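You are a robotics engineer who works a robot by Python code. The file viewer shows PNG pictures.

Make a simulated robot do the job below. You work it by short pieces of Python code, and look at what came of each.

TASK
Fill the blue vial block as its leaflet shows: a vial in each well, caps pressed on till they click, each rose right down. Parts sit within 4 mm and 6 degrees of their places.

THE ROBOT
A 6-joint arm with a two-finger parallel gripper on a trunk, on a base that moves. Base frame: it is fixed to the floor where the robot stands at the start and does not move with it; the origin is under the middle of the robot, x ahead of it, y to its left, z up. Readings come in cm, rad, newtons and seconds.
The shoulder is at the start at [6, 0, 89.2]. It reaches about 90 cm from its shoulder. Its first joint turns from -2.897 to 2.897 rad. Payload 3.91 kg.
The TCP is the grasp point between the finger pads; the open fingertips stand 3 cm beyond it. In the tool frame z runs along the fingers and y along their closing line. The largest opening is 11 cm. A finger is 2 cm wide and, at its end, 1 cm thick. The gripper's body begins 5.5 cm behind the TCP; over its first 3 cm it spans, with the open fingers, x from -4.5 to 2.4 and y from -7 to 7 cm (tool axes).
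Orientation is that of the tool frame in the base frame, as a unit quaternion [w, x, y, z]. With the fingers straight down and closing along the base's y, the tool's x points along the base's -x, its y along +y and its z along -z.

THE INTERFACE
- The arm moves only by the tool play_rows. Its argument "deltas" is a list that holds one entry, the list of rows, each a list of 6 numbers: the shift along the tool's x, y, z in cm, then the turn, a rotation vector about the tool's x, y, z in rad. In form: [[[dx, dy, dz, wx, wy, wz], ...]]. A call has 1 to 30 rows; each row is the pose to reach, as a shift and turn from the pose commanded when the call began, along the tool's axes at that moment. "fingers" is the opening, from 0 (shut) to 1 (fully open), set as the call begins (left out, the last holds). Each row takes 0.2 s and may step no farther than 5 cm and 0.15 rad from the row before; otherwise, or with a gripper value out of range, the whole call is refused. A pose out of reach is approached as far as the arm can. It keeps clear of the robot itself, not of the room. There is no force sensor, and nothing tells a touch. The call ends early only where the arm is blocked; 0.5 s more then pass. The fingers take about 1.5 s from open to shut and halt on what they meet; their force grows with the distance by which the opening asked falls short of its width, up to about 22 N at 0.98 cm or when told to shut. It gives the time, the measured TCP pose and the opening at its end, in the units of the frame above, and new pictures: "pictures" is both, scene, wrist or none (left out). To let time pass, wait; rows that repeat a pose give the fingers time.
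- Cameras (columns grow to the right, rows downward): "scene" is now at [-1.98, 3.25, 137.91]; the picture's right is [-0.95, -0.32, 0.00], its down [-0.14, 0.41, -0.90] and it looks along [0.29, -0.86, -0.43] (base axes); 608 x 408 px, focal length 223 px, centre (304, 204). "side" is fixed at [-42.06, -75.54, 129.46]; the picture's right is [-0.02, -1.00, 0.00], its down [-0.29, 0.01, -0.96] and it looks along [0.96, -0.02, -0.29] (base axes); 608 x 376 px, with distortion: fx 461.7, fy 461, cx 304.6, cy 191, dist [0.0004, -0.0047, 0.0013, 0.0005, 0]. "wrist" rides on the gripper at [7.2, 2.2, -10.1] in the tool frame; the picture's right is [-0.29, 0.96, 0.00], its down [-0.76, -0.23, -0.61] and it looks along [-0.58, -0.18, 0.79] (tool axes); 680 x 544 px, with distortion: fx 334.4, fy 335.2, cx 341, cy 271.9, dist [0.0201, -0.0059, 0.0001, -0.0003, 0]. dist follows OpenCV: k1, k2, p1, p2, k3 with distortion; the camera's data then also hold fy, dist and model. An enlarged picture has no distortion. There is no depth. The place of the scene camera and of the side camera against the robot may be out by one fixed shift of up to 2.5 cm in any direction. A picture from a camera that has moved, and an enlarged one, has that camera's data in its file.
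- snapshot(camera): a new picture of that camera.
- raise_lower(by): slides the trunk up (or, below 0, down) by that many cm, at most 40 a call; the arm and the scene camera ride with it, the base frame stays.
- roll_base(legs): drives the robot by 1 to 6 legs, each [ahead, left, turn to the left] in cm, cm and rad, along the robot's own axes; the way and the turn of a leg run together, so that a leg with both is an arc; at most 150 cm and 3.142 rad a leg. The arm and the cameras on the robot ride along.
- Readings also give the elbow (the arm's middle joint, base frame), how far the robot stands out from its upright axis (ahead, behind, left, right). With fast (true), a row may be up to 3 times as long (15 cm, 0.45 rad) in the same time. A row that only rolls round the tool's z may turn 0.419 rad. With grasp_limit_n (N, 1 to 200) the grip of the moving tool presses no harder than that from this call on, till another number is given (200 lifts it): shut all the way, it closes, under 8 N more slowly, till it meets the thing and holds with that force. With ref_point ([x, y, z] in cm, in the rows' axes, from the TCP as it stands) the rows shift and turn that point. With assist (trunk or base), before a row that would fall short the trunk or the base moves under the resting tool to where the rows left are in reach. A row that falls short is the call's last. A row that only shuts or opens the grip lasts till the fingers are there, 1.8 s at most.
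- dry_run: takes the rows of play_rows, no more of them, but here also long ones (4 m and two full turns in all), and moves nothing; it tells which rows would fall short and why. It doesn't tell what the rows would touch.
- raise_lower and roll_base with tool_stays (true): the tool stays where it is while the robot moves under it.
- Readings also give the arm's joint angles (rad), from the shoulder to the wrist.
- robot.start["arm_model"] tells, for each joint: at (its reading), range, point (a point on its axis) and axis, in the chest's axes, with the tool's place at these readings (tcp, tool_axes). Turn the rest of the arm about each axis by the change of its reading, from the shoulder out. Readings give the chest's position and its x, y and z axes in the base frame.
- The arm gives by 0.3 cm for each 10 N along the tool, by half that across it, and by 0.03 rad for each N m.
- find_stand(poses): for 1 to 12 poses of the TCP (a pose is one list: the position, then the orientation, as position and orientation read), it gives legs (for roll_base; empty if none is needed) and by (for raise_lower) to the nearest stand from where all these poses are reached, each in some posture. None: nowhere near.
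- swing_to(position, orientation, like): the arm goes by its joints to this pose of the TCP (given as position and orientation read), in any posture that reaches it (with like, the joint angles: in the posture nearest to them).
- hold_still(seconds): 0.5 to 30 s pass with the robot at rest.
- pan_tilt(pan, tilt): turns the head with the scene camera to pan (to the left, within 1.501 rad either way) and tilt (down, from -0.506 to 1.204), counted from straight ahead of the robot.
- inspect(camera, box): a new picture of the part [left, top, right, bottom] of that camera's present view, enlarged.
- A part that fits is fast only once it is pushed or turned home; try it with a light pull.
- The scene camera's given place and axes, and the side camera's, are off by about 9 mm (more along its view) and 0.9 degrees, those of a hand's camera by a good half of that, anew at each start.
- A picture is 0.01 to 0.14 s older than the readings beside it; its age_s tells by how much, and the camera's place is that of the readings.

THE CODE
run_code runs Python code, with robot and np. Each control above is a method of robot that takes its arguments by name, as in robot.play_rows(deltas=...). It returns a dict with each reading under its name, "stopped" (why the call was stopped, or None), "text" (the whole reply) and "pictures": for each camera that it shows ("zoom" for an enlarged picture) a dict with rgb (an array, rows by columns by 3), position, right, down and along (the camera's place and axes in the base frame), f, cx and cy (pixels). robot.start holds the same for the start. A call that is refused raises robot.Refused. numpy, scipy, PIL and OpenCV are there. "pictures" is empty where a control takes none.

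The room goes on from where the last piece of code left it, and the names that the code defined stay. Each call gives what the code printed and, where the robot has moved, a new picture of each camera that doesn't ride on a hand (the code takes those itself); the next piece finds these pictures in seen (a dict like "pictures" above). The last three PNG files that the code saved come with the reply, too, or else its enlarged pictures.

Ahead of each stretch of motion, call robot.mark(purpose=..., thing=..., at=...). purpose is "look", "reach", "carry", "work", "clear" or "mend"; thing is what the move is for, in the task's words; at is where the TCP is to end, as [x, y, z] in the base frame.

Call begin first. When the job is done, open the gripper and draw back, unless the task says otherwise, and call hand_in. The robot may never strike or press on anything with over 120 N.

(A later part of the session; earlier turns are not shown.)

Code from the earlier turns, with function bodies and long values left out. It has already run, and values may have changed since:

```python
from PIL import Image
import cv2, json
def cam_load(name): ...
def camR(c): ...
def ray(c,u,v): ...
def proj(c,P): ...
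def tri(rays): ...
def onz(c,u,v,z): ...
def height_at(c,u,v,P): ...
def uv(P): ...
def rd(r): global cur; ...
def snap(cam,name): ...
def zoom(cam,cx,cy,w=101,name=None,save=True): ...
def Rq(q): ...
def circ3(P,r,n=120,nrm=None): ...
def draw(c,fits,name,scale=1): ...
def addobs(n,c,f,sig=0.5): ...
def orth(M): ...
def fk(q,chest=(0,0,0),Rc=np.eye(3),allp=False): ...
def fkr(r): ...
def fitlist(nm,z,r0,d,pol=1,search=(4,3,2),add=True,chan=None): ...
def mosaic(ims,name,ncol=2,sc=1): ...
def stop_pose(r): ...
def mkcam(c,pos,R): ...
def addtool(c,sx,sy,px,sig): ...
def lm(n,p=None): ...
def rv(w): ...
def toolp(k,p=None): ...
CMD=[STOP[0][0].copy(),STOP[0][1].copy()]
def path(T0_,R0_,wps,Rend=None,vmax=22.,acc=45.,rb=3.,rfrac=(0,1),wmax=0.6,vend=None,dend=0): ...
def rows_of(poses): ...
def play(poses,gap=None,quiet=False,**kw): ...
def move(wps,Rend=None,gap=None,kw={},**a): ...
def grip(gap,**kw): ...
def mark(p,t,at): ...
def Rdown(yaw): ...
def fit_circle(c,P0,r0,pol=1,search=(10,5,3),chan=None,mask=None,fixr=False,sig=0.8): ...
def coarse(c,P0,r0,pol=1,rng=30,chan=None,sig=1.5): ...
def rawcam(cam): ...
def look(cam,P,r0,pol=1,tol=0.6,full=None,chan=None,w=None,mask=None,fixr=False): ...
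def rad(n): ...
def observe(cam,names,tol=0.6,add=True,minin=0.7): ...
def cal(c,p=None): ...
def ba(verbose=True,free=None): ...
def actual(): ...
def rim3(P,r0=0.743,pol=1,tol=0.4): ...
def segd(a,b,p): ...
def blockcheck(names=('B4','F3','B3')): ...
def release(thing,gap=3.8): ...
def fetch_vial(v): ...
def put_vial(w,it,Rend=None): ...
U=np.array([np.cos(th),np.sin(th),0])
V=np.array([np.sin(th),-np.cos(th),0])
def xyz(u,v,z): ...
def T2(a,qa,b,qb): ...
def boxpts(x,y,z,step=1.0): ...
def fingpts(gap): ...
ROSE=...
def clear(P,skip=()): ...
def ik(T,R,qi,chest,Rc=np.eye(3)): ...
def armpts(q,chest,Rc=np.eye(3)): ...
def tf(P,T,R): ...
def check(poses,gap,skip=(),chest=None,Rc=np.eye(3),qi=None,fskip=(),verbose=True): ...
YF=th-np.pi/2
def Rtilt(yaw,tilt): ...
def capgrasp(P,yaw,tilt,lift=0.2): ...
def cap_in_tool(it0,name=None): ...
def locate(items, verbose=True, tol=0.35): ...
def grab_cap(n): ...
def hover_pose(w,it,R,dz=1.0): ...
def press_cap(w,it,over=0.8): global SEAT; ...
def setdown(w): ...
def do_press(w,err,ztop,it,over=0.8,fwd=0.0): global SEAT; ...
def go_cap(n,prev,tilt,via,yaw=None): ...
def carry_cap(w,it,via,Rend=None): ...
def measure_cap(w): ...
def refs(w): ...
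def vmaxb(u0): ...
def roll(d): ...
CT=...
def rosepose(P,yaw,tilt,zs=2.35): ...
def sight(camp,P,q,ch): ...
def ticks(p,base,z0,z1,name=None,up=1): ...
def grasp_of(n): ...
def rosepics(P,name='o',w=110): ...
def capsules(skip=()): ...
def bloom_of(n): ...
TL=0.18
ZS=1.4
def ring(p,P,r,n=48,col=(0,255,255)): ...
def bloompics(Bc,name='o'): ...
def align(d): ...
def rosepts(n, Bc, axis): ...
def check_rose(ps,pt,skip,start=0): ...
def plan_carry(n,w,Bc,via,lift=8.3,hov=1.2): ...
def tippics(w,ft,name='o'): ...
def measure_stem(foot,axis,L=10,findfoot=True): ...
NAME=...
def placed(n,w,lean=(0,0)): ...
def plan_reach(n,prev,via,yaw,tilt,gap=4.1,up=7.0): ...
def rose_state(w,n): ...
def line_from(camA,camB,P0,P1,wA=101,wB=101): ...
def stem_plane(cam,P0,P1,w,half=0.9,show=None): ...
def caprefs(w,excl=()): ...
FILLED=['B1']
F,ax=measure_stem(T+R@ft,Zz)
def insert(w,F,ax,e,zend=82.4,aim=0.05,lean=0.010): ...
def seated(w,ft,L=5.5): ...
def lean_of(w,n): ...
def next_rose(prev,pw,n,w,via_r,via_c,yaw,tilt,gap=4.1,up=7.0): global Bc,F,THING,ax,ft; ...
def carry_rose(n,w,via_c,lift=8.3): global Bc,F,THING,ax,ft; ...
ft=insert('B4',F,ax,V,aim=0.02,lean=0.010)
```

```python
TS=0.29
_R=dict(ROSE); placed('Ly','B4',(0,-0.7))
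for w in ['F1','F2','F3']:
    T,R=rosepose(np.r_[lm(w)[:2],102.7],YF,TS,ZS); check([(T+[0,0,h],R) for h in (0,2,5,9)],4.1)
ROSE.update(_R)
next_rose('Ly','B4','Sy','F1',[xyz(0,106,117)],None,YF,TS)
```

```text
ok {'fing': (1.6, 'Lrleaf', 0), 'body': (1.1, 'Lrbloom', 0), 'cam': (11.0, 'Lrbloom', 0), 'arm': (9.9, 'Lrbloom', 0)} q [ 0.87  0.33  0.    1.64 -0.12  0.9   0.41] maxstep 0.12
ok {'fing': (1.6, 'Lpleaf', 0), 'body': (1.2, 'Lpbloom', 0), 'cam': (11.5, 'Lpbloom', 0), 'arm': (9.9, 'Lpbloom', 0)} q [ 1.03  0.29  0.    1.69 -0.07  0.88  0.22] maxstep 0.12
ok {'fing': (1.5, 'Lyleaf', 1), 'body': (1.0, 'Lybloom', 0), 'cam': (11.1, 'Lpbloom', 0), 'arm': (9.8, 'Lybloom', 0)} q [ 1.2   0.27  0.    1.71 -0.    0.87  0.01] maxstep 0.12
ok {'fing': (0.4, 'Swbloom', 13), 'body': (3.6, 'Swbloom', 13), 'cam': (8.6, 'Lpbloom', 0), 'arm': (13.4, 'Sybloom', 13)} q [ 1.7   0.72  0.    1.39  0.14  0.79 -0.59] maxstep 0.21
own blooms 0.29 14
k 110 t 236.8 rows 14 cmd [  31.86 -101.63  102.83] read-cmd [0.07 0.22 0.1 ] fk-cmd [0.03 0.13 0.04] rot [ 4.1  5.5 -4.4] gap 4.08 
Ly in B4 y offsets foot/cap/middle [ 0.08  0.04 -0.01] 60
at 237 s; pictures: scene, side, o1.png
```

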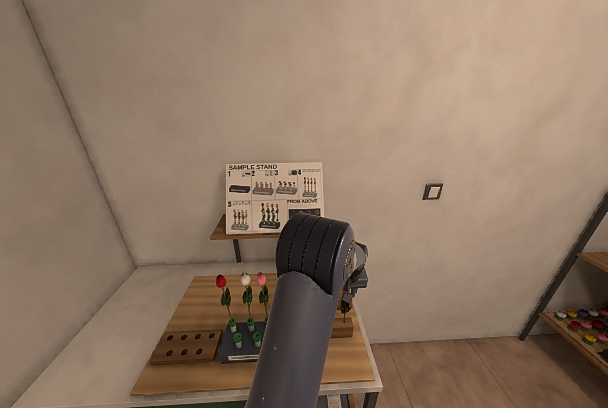

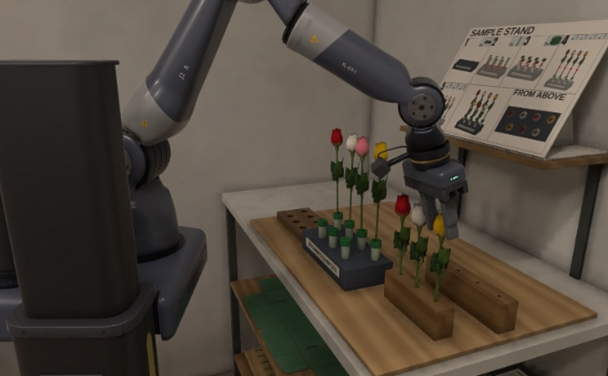

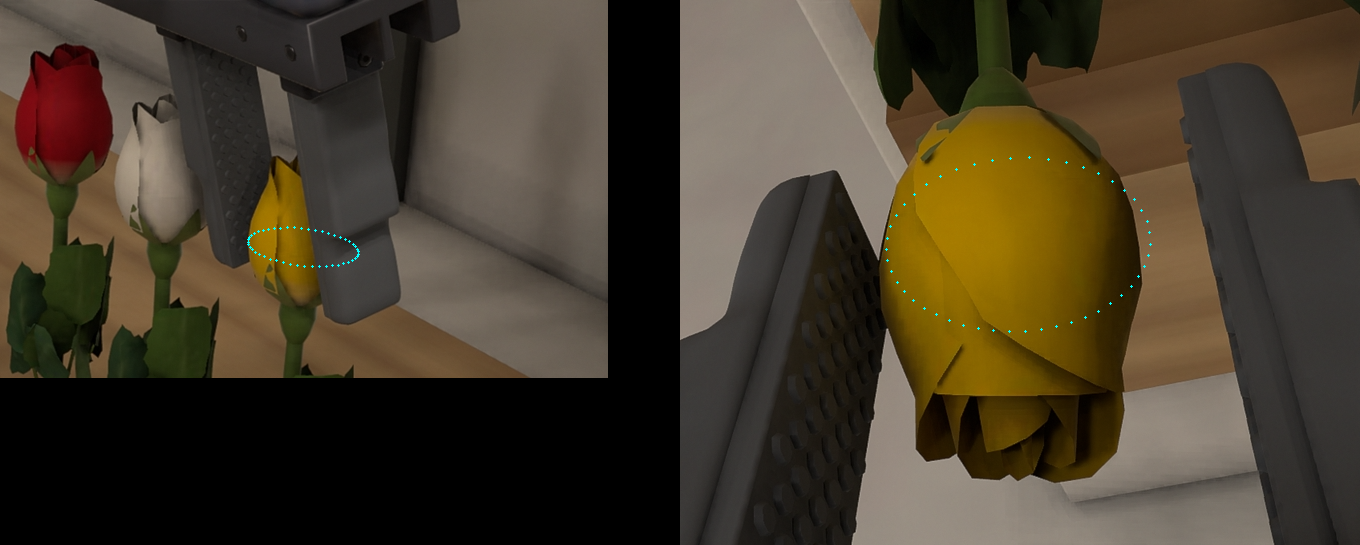

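```python
ROSE['Ly']=ROSE['Ly'][:2]+tuple(uv(lm('B4'))[:2])+(106.68,)
CT['F3']=np.r_[lm('F3')[:2],90.55]
f,c=look('side',CT['F3'],1.27,pol=0,tol=0.3); print('F3 cap',f['P']-CT['F3'],f['inl'])
if f['inl']>0.7: CT['F3'][1]=f['P'][1]
carry_rose('Sy','F1',[xyz(-4,99.5,0),xyz(24,98.8,0)])
```

```text
F3 cap [0.11 0.   0.  ] 0.9583333333333334
ok {'fing': (0.8, 'Swbloom', 0), 'body': (4.2, 'Swbloom', 0), 'cam': (9.9, 'Swbloom', 0), 'arm': (14.3, 'Swbloom', 0)} q [ 0.86  0.33  0.    1.63 -0.12  0.91  0.41] maxstep 0.1
rose clearance (-0.95, 'Sh', 2)
Traceback (most recent call last):
  File "code83", line 6, in <module>
    carry_rose('Sy','F1',[xyz(-4,99.5,0),xyz(24,98.8,0)])
    ~~~~~~~~~~^^^^^^^^^^^^^^^^^^^^^^^^^^^^^^^^^^^^^^^^^^^
  File "code78", line 5, in carry_rose
    ps,ft,good=plan_carry(n,w,Bc,via_c,lift=lift); assert good
                                                          ^^^^
AssertionError
at 237 s; pictures: 784_zoom.png
```

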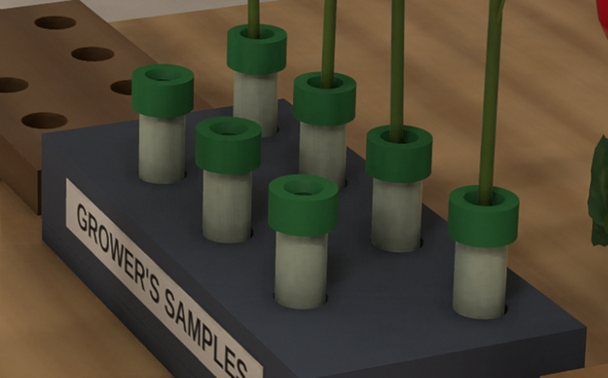

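```python
CT['F3'][0]+=0.08
def check_rose(ps,pt,skip,start=0):
    best=(99,); a,b=ROSE[skip[0]][:2]; hole=xyz(a,b,0)[:2]
    for i,(T,R) in enumerate(ps):
        P=tf(pt,T,R); sk=tuple(skip)+(('Lh','Sh','board','bench') if P[0,2]<88.2 and np.linalg.norm(P[0,:2]-hole)<0.2 else ())
        d=clear(P,sk); n=min(d,key=d.get)
        if d[n]<best[0]: best=(round(d[n],2),n,i)
    print('rose clearance',best); return best[0]
carry_rose('Sy','F1',[xyz(-4,99.5,0),xyz(24,98.8,0)])
```

```text
ok {'fing': (0.8, 'Swbloom', 0), 'body': (4.2, 'Swbloom', 0), 'cam': (9.9, 'Swbloom', 0), 'arm': (14.3, 'Swbloom', 0)} q [ 0.86  0.33  0.    1.63 -0.12  0.91  0.41] maxstep 0.1
rose clearance (0.73, 'F1', 19)
k 111 t 238.4 rows 1 cmd [  31.86 -101.63  102.83] read-cmd [0.02 0.21 0.15] fk-cmd [-0.05  0.11  0.18] rot [-5.   1.5 -5.9] gap 2.92 
k 112 t 243.6 rows 20 cmd [ 64.27 -82.84 113.36] read-cmd [0.14 0.03 0.04] fk-cmd [-0.01 -0.03 -0.1 ] rot [-0.1  9.6 -2.7] gap 2.92 
locate n 3 corr [ 0.04  0.02 -0.05] [ 0.2 -0.5 -1.8] res 0.7
stem: foot [ 64.3  -83.21  91.53] lean mrad [11.8 -4.1] pts 60 60 width 0.5 0.49
err [-0.11 -0.  ]
foot expected [ 64.3  -83.21  91.53] cap [ 64.41 -83.21  90.55]
at 244 s; pictures: scene, side, o.png
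```

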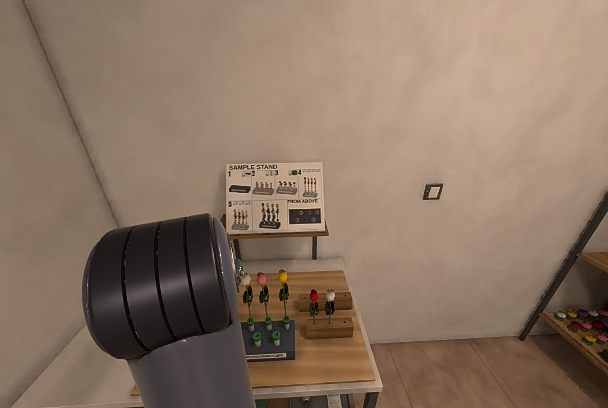

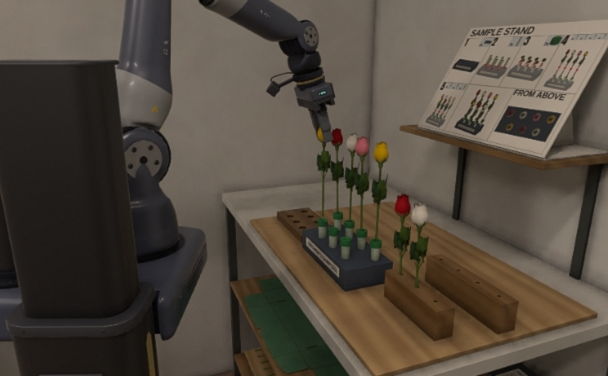

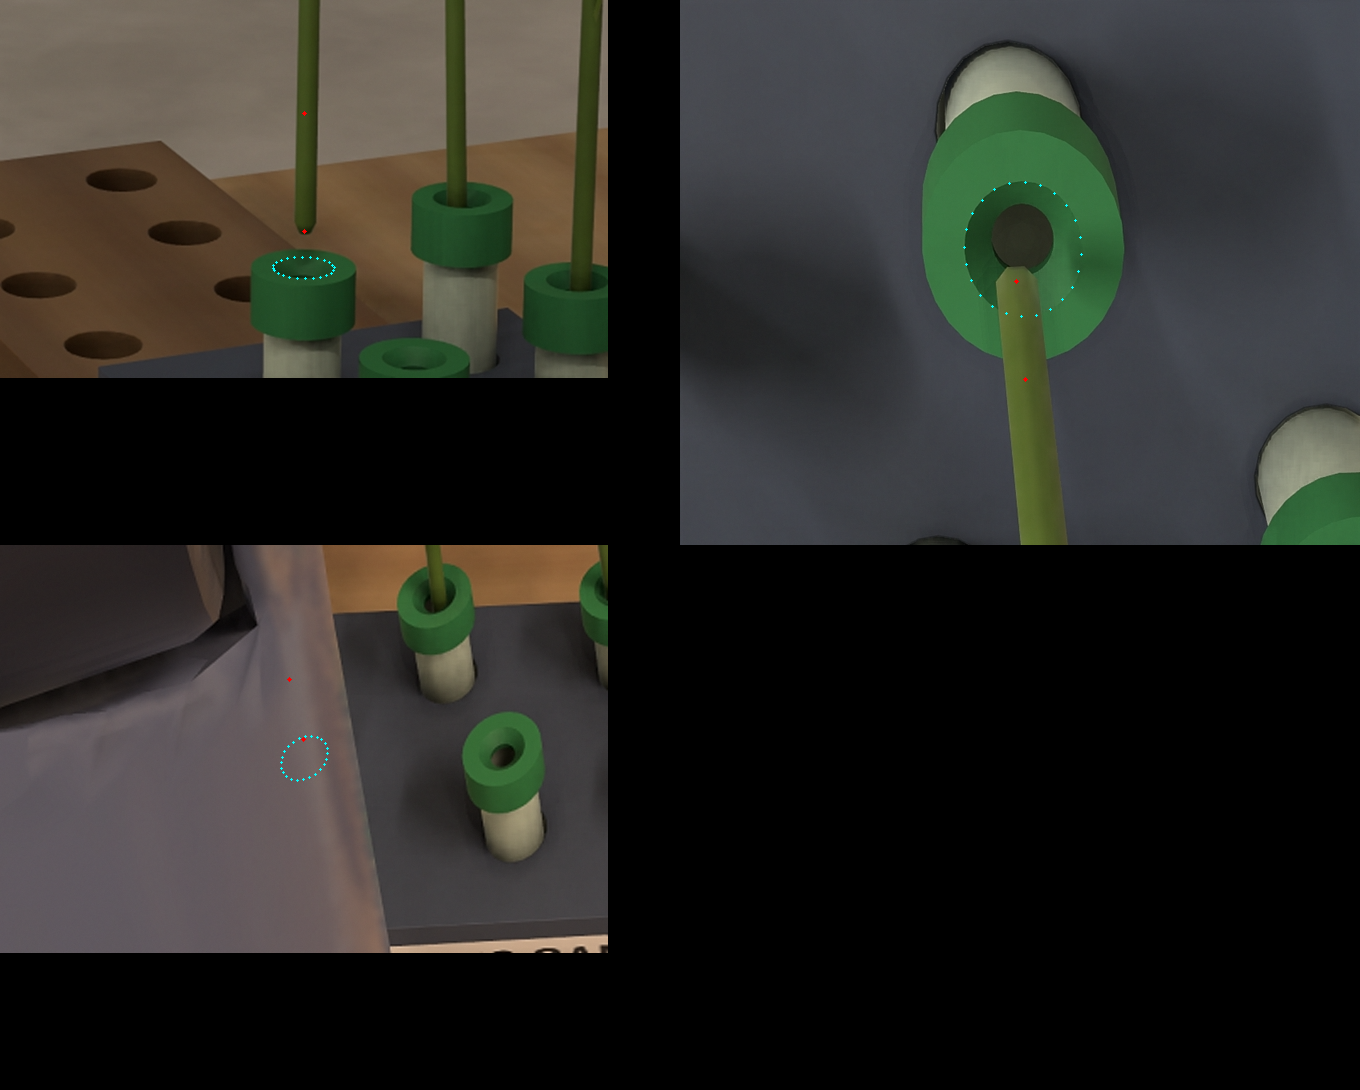

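```python
ft=insert('F1',F,ax,-U,aim=0.02,lean=0.008); zf=seated('F1',ft,L=2.2)
p=snap('wrist','w')
q=proj(cal(rawcam('side')),np.r_[CT['F1'][:2],103])[0]; p=zoom('side',q[0],q[1],w=200,name='s_z')
```

```text
k 113 t 246.0 rows 10 cmd [ 63.95 -82.81 104.23] read-cmd [ 0.06 -0.09  0.17] fk-cmd [-0.02 -0.1   0.09] rot [-0.2  3.1 -2.3] gap 2.93 
locate n 3 corr [ 0.06  0.01 -0.04] [-0.6  1.7  2.1] res 1.7
foot if no slip [ 64.47 -83.33  82.58] deflection [ 0.08 -0.08  0.09]
stem: foot [ 62.75 -83.26  91.  ] lean mrad [853.1 -51.8] pts 34 7 width 0.49 0.47
foot off axis [-8.75  0.39] at cap [-1.59 -0.04] cap off [0.08 0.01]
at 246 s; pictures: scene, side, w.png, s_z.png
```

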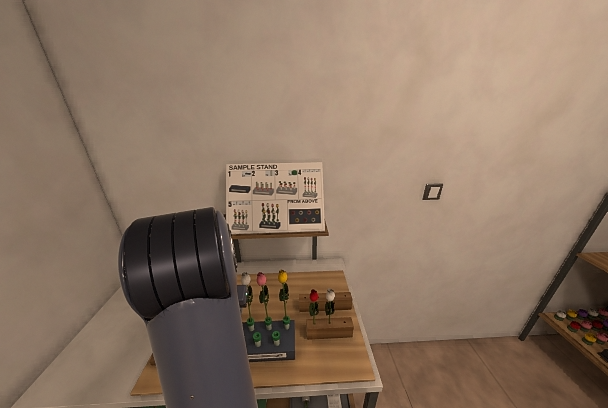

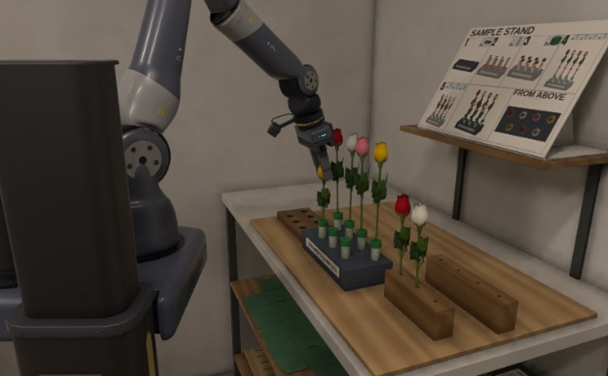

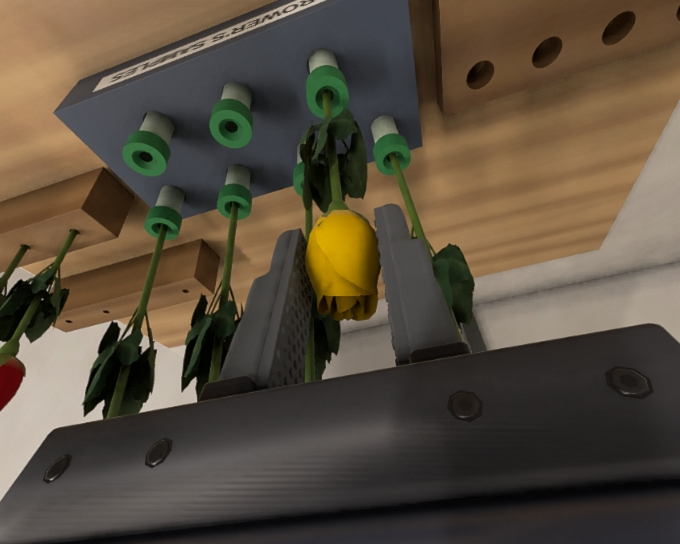

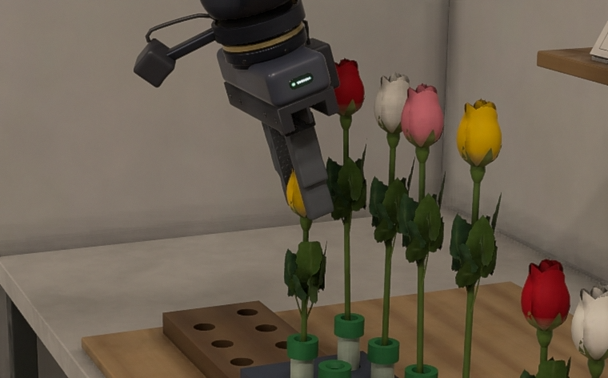

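```python
def lean_of(w,n):
    Pb=np.r_[CT[w][:2],91.2]; L=6 if n[0]=='L' else 1.6
    try: nn,c,m,k,wd,p=stem_plane('side',Pb,Pb+[0,0,L],60,half=0.6)
    except AssertionError: print('no line'); return
    o=[-(nn@(np.r_[lm(w)[:2],z]-c['position']))/nn[1] for z in (82.6,90.55,97.6 if n[0]=='L' else 94.1)]
    print(n,'in',w,'y offsets foot/cap/middle',np.round(o,2),k)
def seated(w,ft):
    T,R=locate(caprefs(w)); f=T+R@ft; print('foot if no slip',f,'well',lm(w),'deflection',T-CMD[0]); return f[2]
next_rose('Sy','F1','Sr','F2',[xyz(9,99.8,112)],None,YF,TS)
carry_rose('Sr','F2',[xyz(8,99.5,0),xyz(20,99.3,0)])
```

```text
ok {'fing': (0.5, 'Swbloom', 15), 'body': (1.3, 'Lrbloom', 0), 'cam': (9.3, 'Lybloom', 15), 'arm': (8.8, 'Lybloom', 15)} q [ 1.49  0.6   0.    1.61  0.1   0.63 -0.36] maxstep 0.13
own blooms 0.19 16
k 115 t 250.7 rows 16 cmd [ 42.04 -96.97 102.81] read-cmd [ 0.03 -0.04 -0.01] fk-cmd [-0.08 -0.12 -0.02] rot [ 1.3  2.  -6.1] gap 4.14 
Sy in F1 y offsets foot/cap/middle [-0.03  0.09  0.14] 44
ok {'fing': (1.0, 'Swbloom', 0), 'body': (2.0, 'Lybloom', 0), 'cam': (9.5, 'Lybloom', 0), 'arm': (9.2, 'Lybloom', 0)} q [ 1.03  0.28  0.    1.68 -0.07  0.89  0.22] maxstep 0.1
rose clearance (0.73, 'F2', 13)
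k 116 t 252.1 rows 1 cmd [ 42.04 -96.97 102.81] read-cmd [ 0.06 -0.    0.03] fk-cmd [-0.06 -0.06 -0.03] rot [ 3.6  1.2 -5.7] gap 2.93 
k 117 t 255.5 rows 14 cmd [ 58.28 -85.07 113.36] read-cmd [ 0.11 -0.01 -0.03] fk-cmd [0.17 0.02 0.03] rot [1.  7.8 1.6] gap 2.92 
locate n 2 corr [0.11 0.11 0.04] [ 0.7 -0.8 -1.2] res 0.3
stem: foot [ 58.48 -85.5   91.81] lean mrad [ 6.9 15.4] pts 15 60 width 0.51 0.49
err [ 0.06 -0.06]
foot expected [ 58.48 -85.5   91.81] cap [ 58.42 -85.44  90.55]
at 255 s; pictures: scene, side, o1.png, o.png
```

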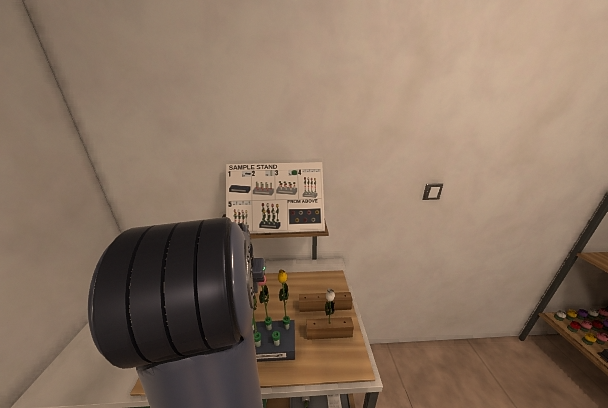

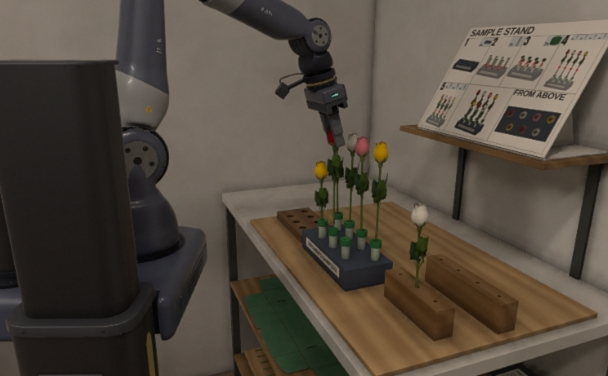

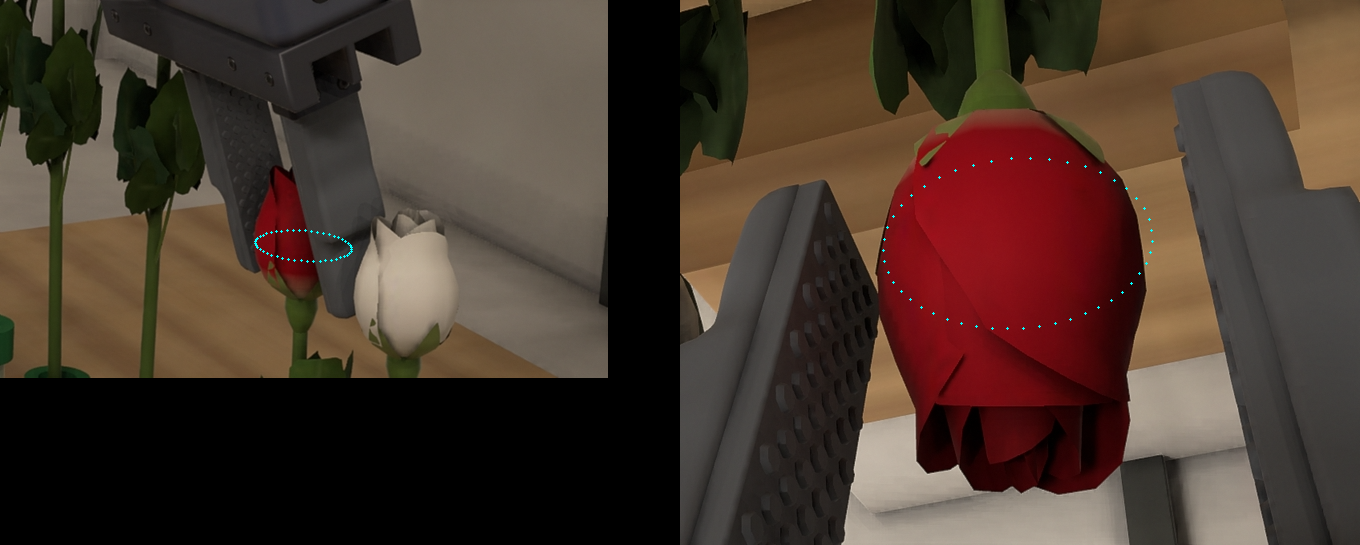

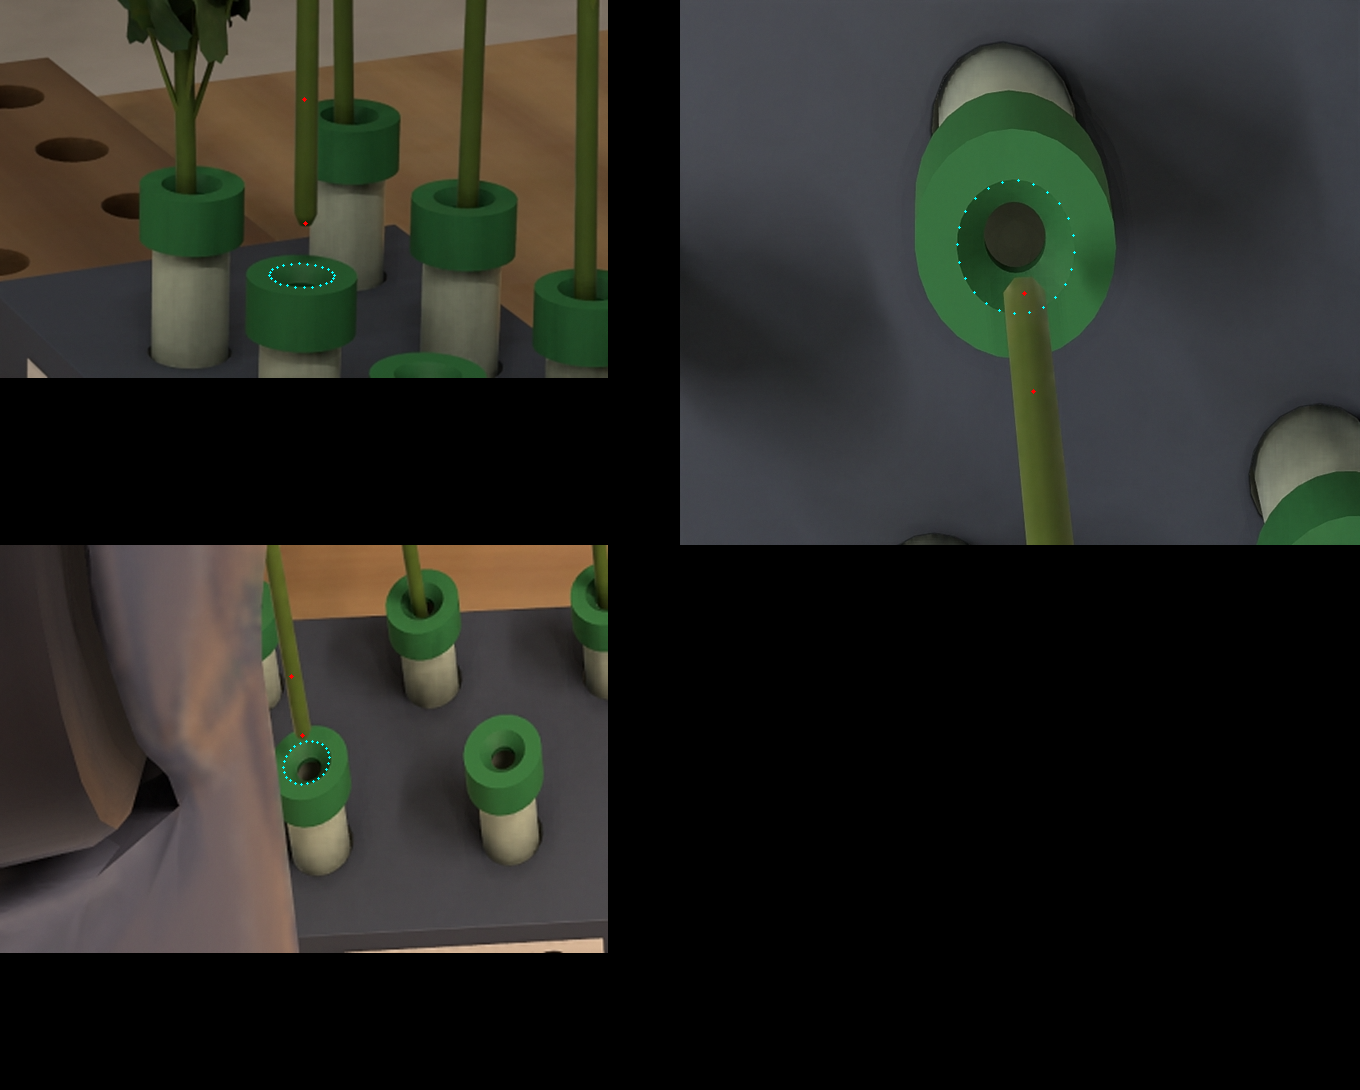

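```python
ax=np.array([0.008,0.008,1.0]); ax/=np.linalg.norm(ax)
ft=insert('F2',F,ax,-U,aim=0.02,lean=0.008); zf=seated('F2',ft)
p=snap('wrist','w')
```

```text
k 118 t 257.9 rows 11 cmd [ 57.86 -85.25 103.95] read-cmd [-0.07  0.04  0.36] fk-cmd [-0.02 -0.03  0.21] rot [-4.4  5.2  3. ] gap 2.93 
locate n 2 corr [0.21 0.21 0.22] [0.3 0.1 0.5] res 0.4
foot if no slip [ 58.35 -85.47  82.86] well [ 58.36 -85.48  86.19] deflection [0.16 0.21 0.5 ]
at 258 s; pictures: scene, side, w.png
```

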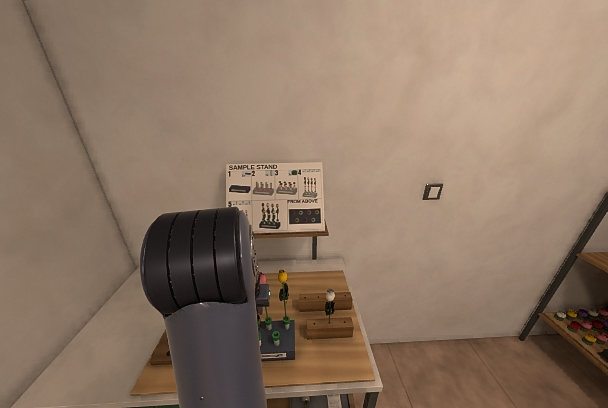

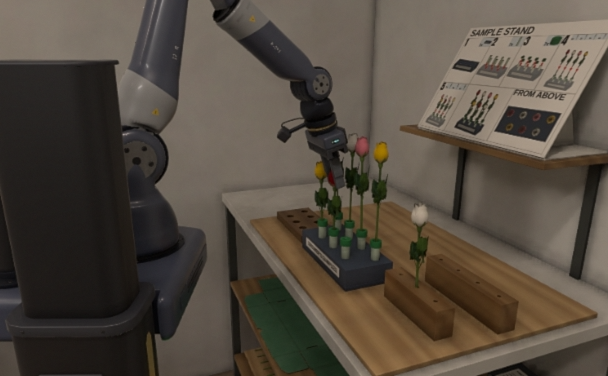

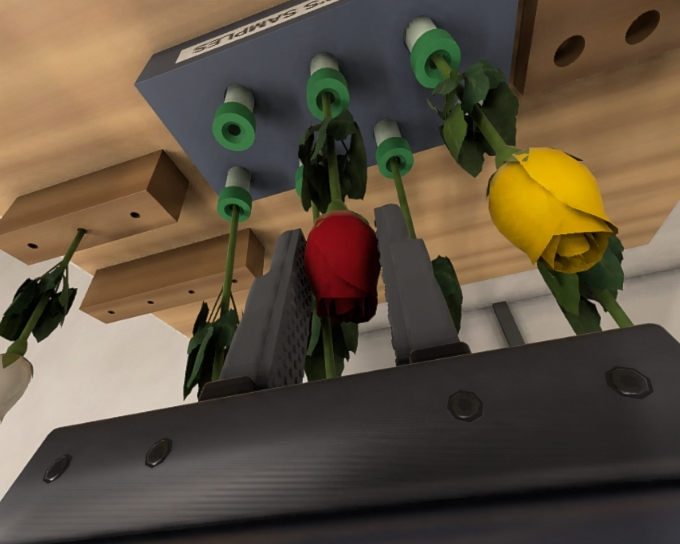

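```python
q=proj(cal(rawcam('side')),np.r_[(lm('F1')[:2]+lm('F2')[:2])/2,97])[0]; p=zoom('side',q[0],q[1],w=90)
c=cal(p); im=cv2.resize(p['rgb'],None,fx=2,fy=2,interpolation=cv2.INTER_CUBIC)
for w in ['F1','F2']:
    for z in (99.64,):
        q=proj(c,np.r_[lm(w)[:2],z])[0]*2; cv2.line(im,(int(q[0])-30,int(q[1])),(int(q[0])-16,int(q[1])),(255,0,0),1); cv2.line(im,(int(q[0])+16,int(q[1])),(int(q[0])+30,int(q[1])),(255,0,0),1)
Image.fromarray(im).save('o.png')
```

```text
at 258 s; pictures: o.png
```

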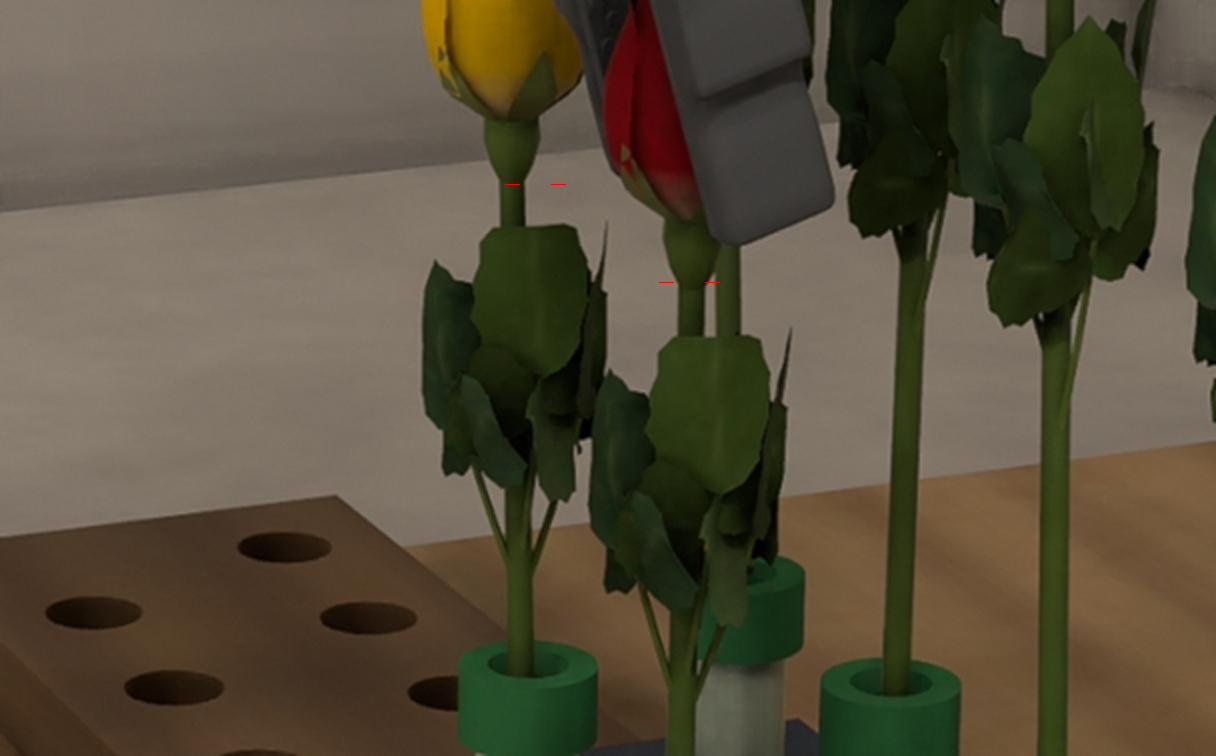

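```python
ROSE['Sy']=ROSE['Sy'][:2]+tuple(uv(lm('F1')+[0,0.4,0])[:2])+(99.66,)
next_rose('Sr','F2','Sw','F3',[xyz(8,100.3,112)],None,YF,TS)
carry_rose('Sw','F3',[xyz(9,99.8,0)])
```

```text
ok {'fing': (1.6, 'Lpleaf', 0), 'body': (1.1, 'Lpbloom', 0), 'cam': (10.2, 'Swbloom', 14), 'arm': (10.3, 'Lpbloom', 0)} q [ 1.61  0.64  0.    1.54  0.15  0.67 -0.51] maxstep 0.13
own blooms 0.03 15
Traceback (most recent call last):
  File "code89", line 3, in <module>
    next_rose('Sr','F2','Sw','F3',[xyz(8,100.3,112)],None,YF,TS)
    ~~~~~~~~~^^^^^^^^^^^^^^^^^^^^^^^^^^^^^^^^^^^^^^^^^^^^^^^^^^^
  File "code77", line 14, in next_rose
    ps,Bc,good=plan_reach(n,prev,via_r,yaw,tilt,gap,up); assert good
                                                                ^^^^
AssertionError
at 258 s; pictures: none, as the robot has not moved
```

```python
def placed(n,w,lean=None):
    p=uv(CT[w]); b=uv(CMD[0]+CMD[1]@[0,0,ZS]); z=(105.3 if n[0]=='L' else 98.28)+1.38
    ROSE[n]=(p[0],p[1],p[0]+(b[0]-p[0])/1.15,p[1]+(b[1]-p[1])/1.15,z)
next_rose('Sr','F2','Sw','F3',[xyz(8,100.3,112)],None,YF,TS)
carry_rose('Sw','F3',[xyz(9,99.8,0)])
```

```text
ok {'fing': (1.6, 'Lpleaf', 0), 'body': (1.1, 'Lpbloom', 0), 'cam': (10.2, 'Swbloom', 14), 'arm': (10.3, 'Lpbloom', 0)} q [ 1.61  0.64  0.    1.54  0.15  0.67 -0.51] maxstep 0.13
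own blooms 0.38 15
k 120 t 262.5 rows 15 cmd [ 36.85 -98.95 102.81] read-cmd [-0.03  0.1   0.13] fk-cmd [-0.08  0.04  0.12] rot [-2.9  2.2 -0.4] gap 4.11 
Sr in F2 y offsets foot/cap/middle [0.02 0.06 0.08] 43
ok {'fing': (2.1, 'Lpbloom', 12), 'body': (7.5, 'Lpbloom', 12), 'cam': (13.4, 'Lybloom', 0), 'arm': (12.9, 'Lybloom', 0)} q [ 1.2   0.27  0.    1.7  -0.    0.88  0.01] maxstep 0.1
rose clearance (0.73, 'F3', 12)
k 121 t 263.8 rows 1 cmd [ 36.85 -98.95 102.81] read-cmd [0.   0.12 0.13] fk-cmd [-0.02  0.07  0.12] rot [-2.2  0.7  0.3] gap 2.94 
k 122 t 267.0 rows 13 cmd [ 52.32 -87.36 113.36] read-cmd [ 0.03  0.06 -0.07] fk-cmd [ 0.03  0.05 -0.05] rot [-0.4  8.5 -3.7] gap 2.93 
locate n 1 corr [0.14 0.01 0.  ] [ 0.1 -0.7  0. ] res 0.1
stem: foot [ 52.45 -87.8   91.59] lean mrad [11.2 -8.4] pts 18 60 width 0.57 0.49
err [-0.01 -0.06]
foot expected [ 52.45 -87.8   91.59] cap [ 52.46 -87.73  90.55]
at 267 s; pictures: scene, side, o1.png, o.png
```

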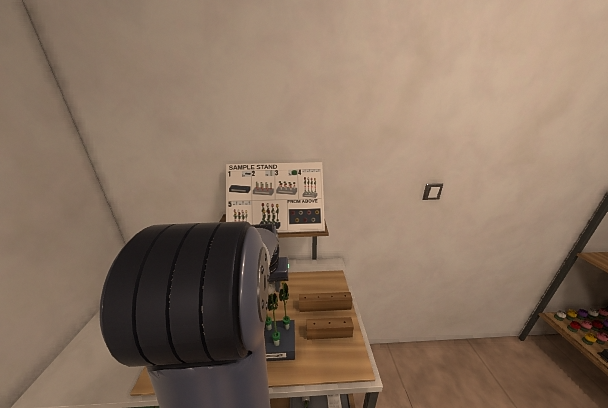

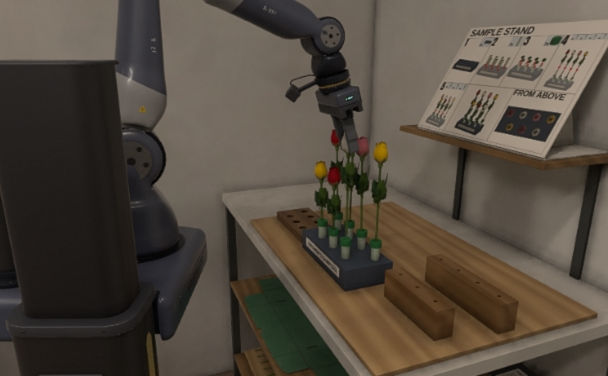

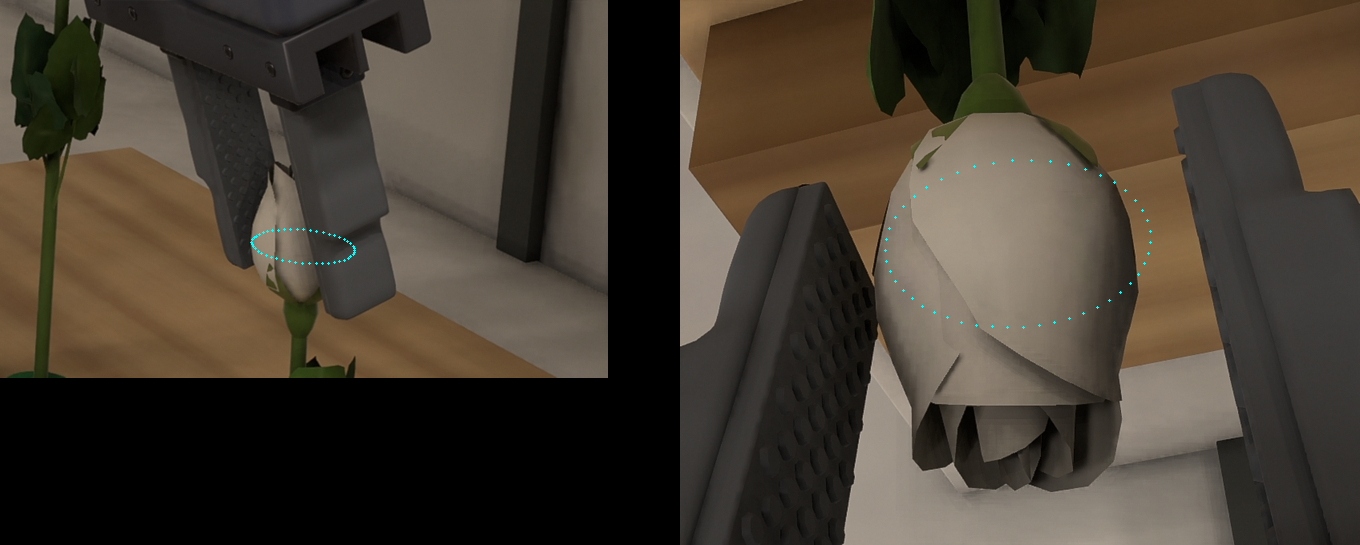

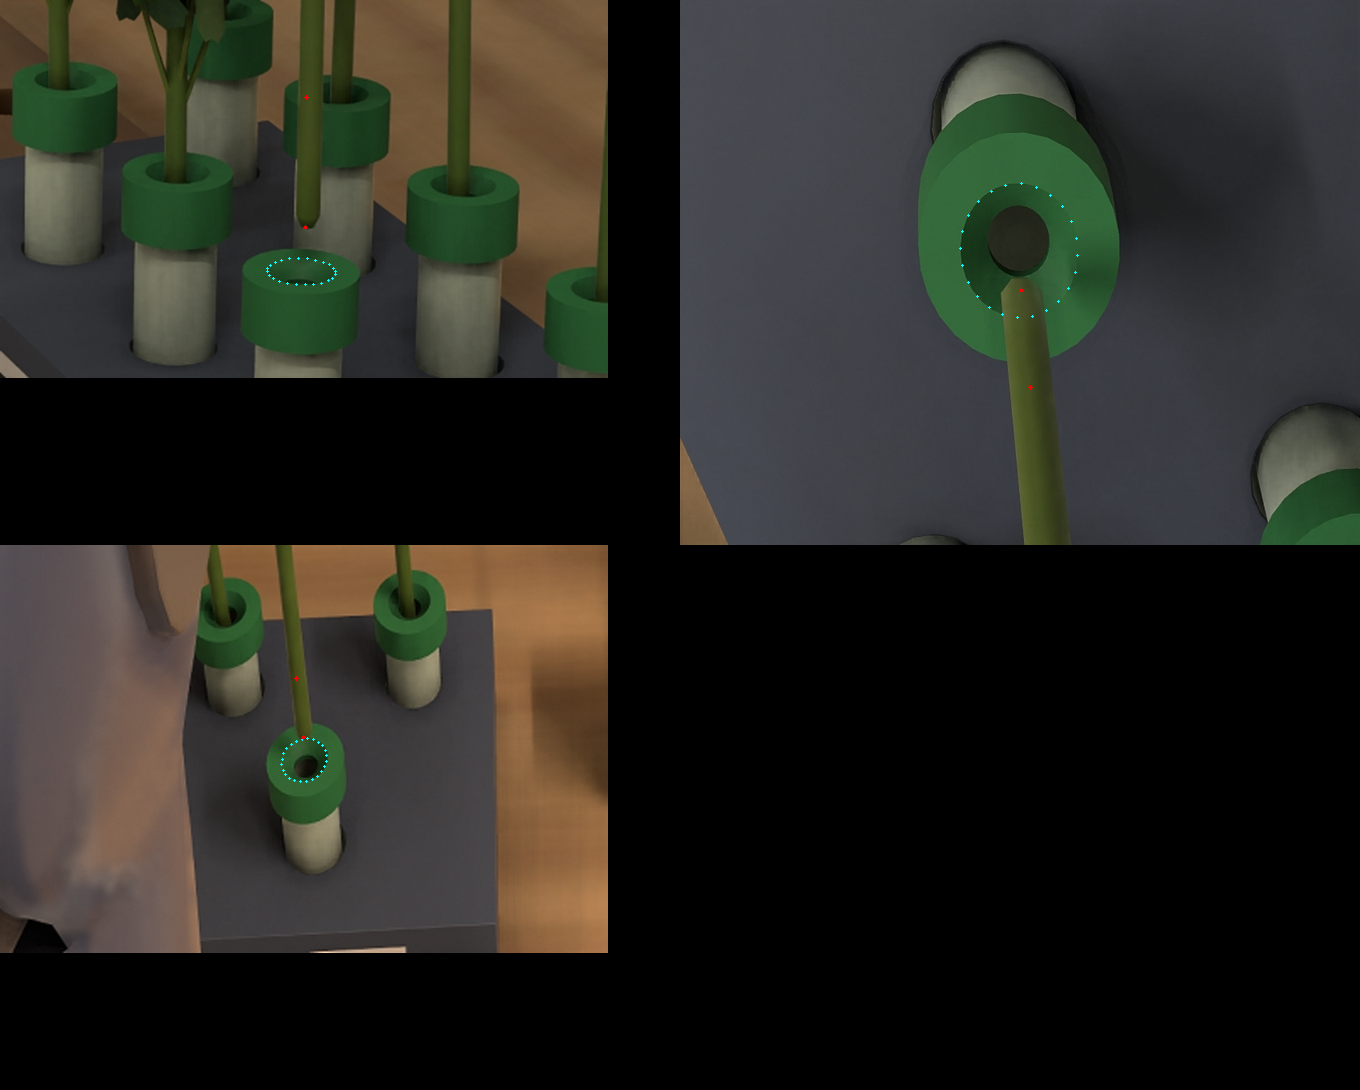

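```python
F=np.array([52.47,-87.865,91.62]); T,R=actual(); b=T+R@[0,0,ZS]; print('lean by bloom',(b-F)/np.linalg.norm(b-F)*1e3)
ax=np.array([0.006,0.009,1.0]); ax/=np.linalg.norm(ax)
ft=insert('F3',F,ax,-U,aim=0.02,lean=0.008); zf=seated('F3',ft)
q=proj(cal(rawcam('side')),np.r_[lm('F3')[:2],97])[0]; p=zoom('side',q[0],q[1],w=100)
c=cal(p); im=cv2.resize(p['rgb'],None,fx=2,fy=2,interpolation=cv2.INTER_CUBIC)
for w in ['F1','F2','F3']:
    q=proj(c,np.r_[lm(w)[:2],99.64])[0]*2; cv2.line(im,(int(q[0])-30,int(q[1])),(int(q[0])-16,int(q[1])),(255,0,0),1); cv2.line(im,(int(q[0])+16,int(q[1])),(int(q[0])+30,int(q[1])),(255,0,0),1)
Image.fromarray(im).save('o.png')
```

```text
lean by bloom [  7.48   9.69 999.93]
k 123 t 269.2 rows 10 cmd [ 51.99 -87.49 104.15] read-cmd [-0.    0.06  0.21] fk-cmd [-0.    0.01  0.19] rot [-2.   4.9 -3.3] gap 2.93 
locate n 1 corr [ 0.09  0.05 -0.01] [ 0.1 -0.3  0. ] res 0.0
foot if no slip [ 52.42 -87.76  82.65] well [ 52.38 -87.74  86.19] deflection [0.09 0.08 0.19]
at 269 s; pictures: scene, side, o.png
```

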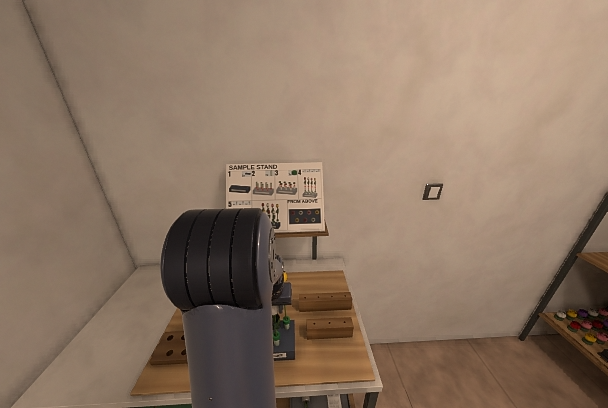

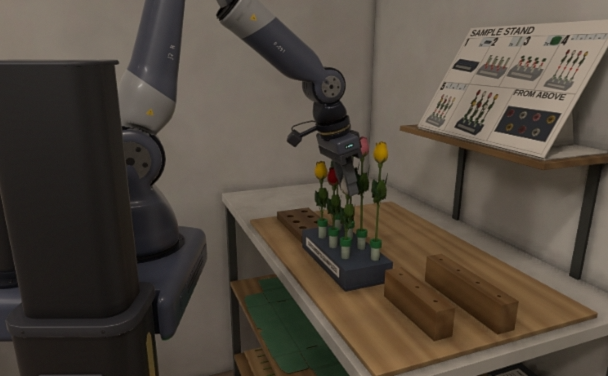

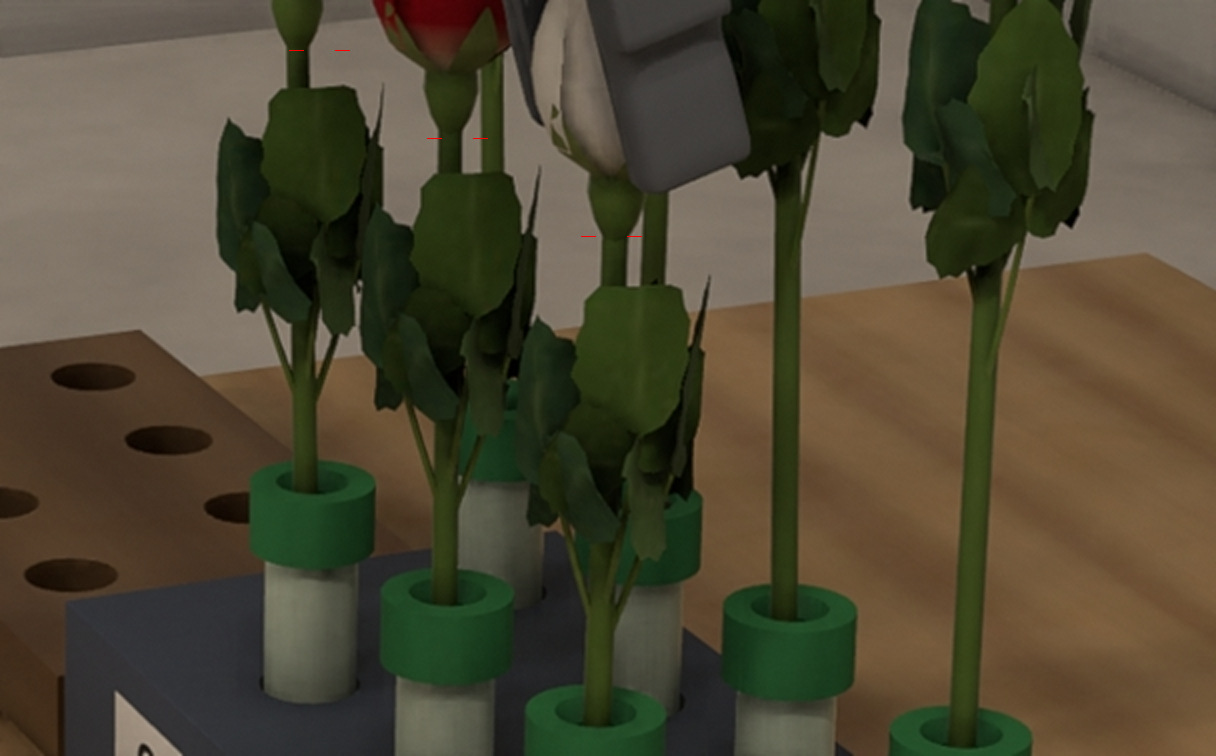

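```python
placed('Sw','F3'); FILLED.append('F3')
END=xyz(-6,90,116)
ps=path(CMD[0],CMD[1],[CMD[0]+[0,0,8.5]-V*0.3,END],Rtilt(YF-0.3,0.2),rb=2.5,rfrac=(0.35,1))
ok,best,qs=check(ps,4.1,fskip=('Swbloom','Swstem')); assert ok and min(v[0] for v in best.values())>0.6
mark('clear',NAME['Sw'],END); grip(4.1,quiet=True); play(ps)
q=proj(cal(rawcam('side')),xyz(24,103,98))[0]; p1=zoom('side',q[0],q[1],w=270,name='f_side',save=False)
q=proj(cal(rawcam('scene')),xyz(24,103,98))[0]; p2=zoom('scene',q[0],q[1],w=150,name='f_scene',save=False)
mosaic([cv2.resize(p['rgb'],None,fx=1.5,fy=1.5,interpolation=cv2.INTER_CUBIC) for p in(p1,p2)],'o')
```

```text
ok {'fing': (1.3, 'Srbloom', 0), 'body': (1.1, 'Lpbloom', 0), 'cam': (10.6, 'Swbloom', 0), 'arm': (10.8, 'Lpbloom', 0)} q [ 1.88  0.22  0.    1.66  0.08  1.07 -0.4 ] maxstep 0.11
k 125 t 272.8 rows 11 cmd [ 26.2  -86.31 116.  ] read-cmd [ 0.   -0.06  0.  ] fk-cmd [0.02 0.06 0.03] rot [2.2 6.4 3.9] gap 4.13
at 273 s; pictures: scene, side, o.png
```

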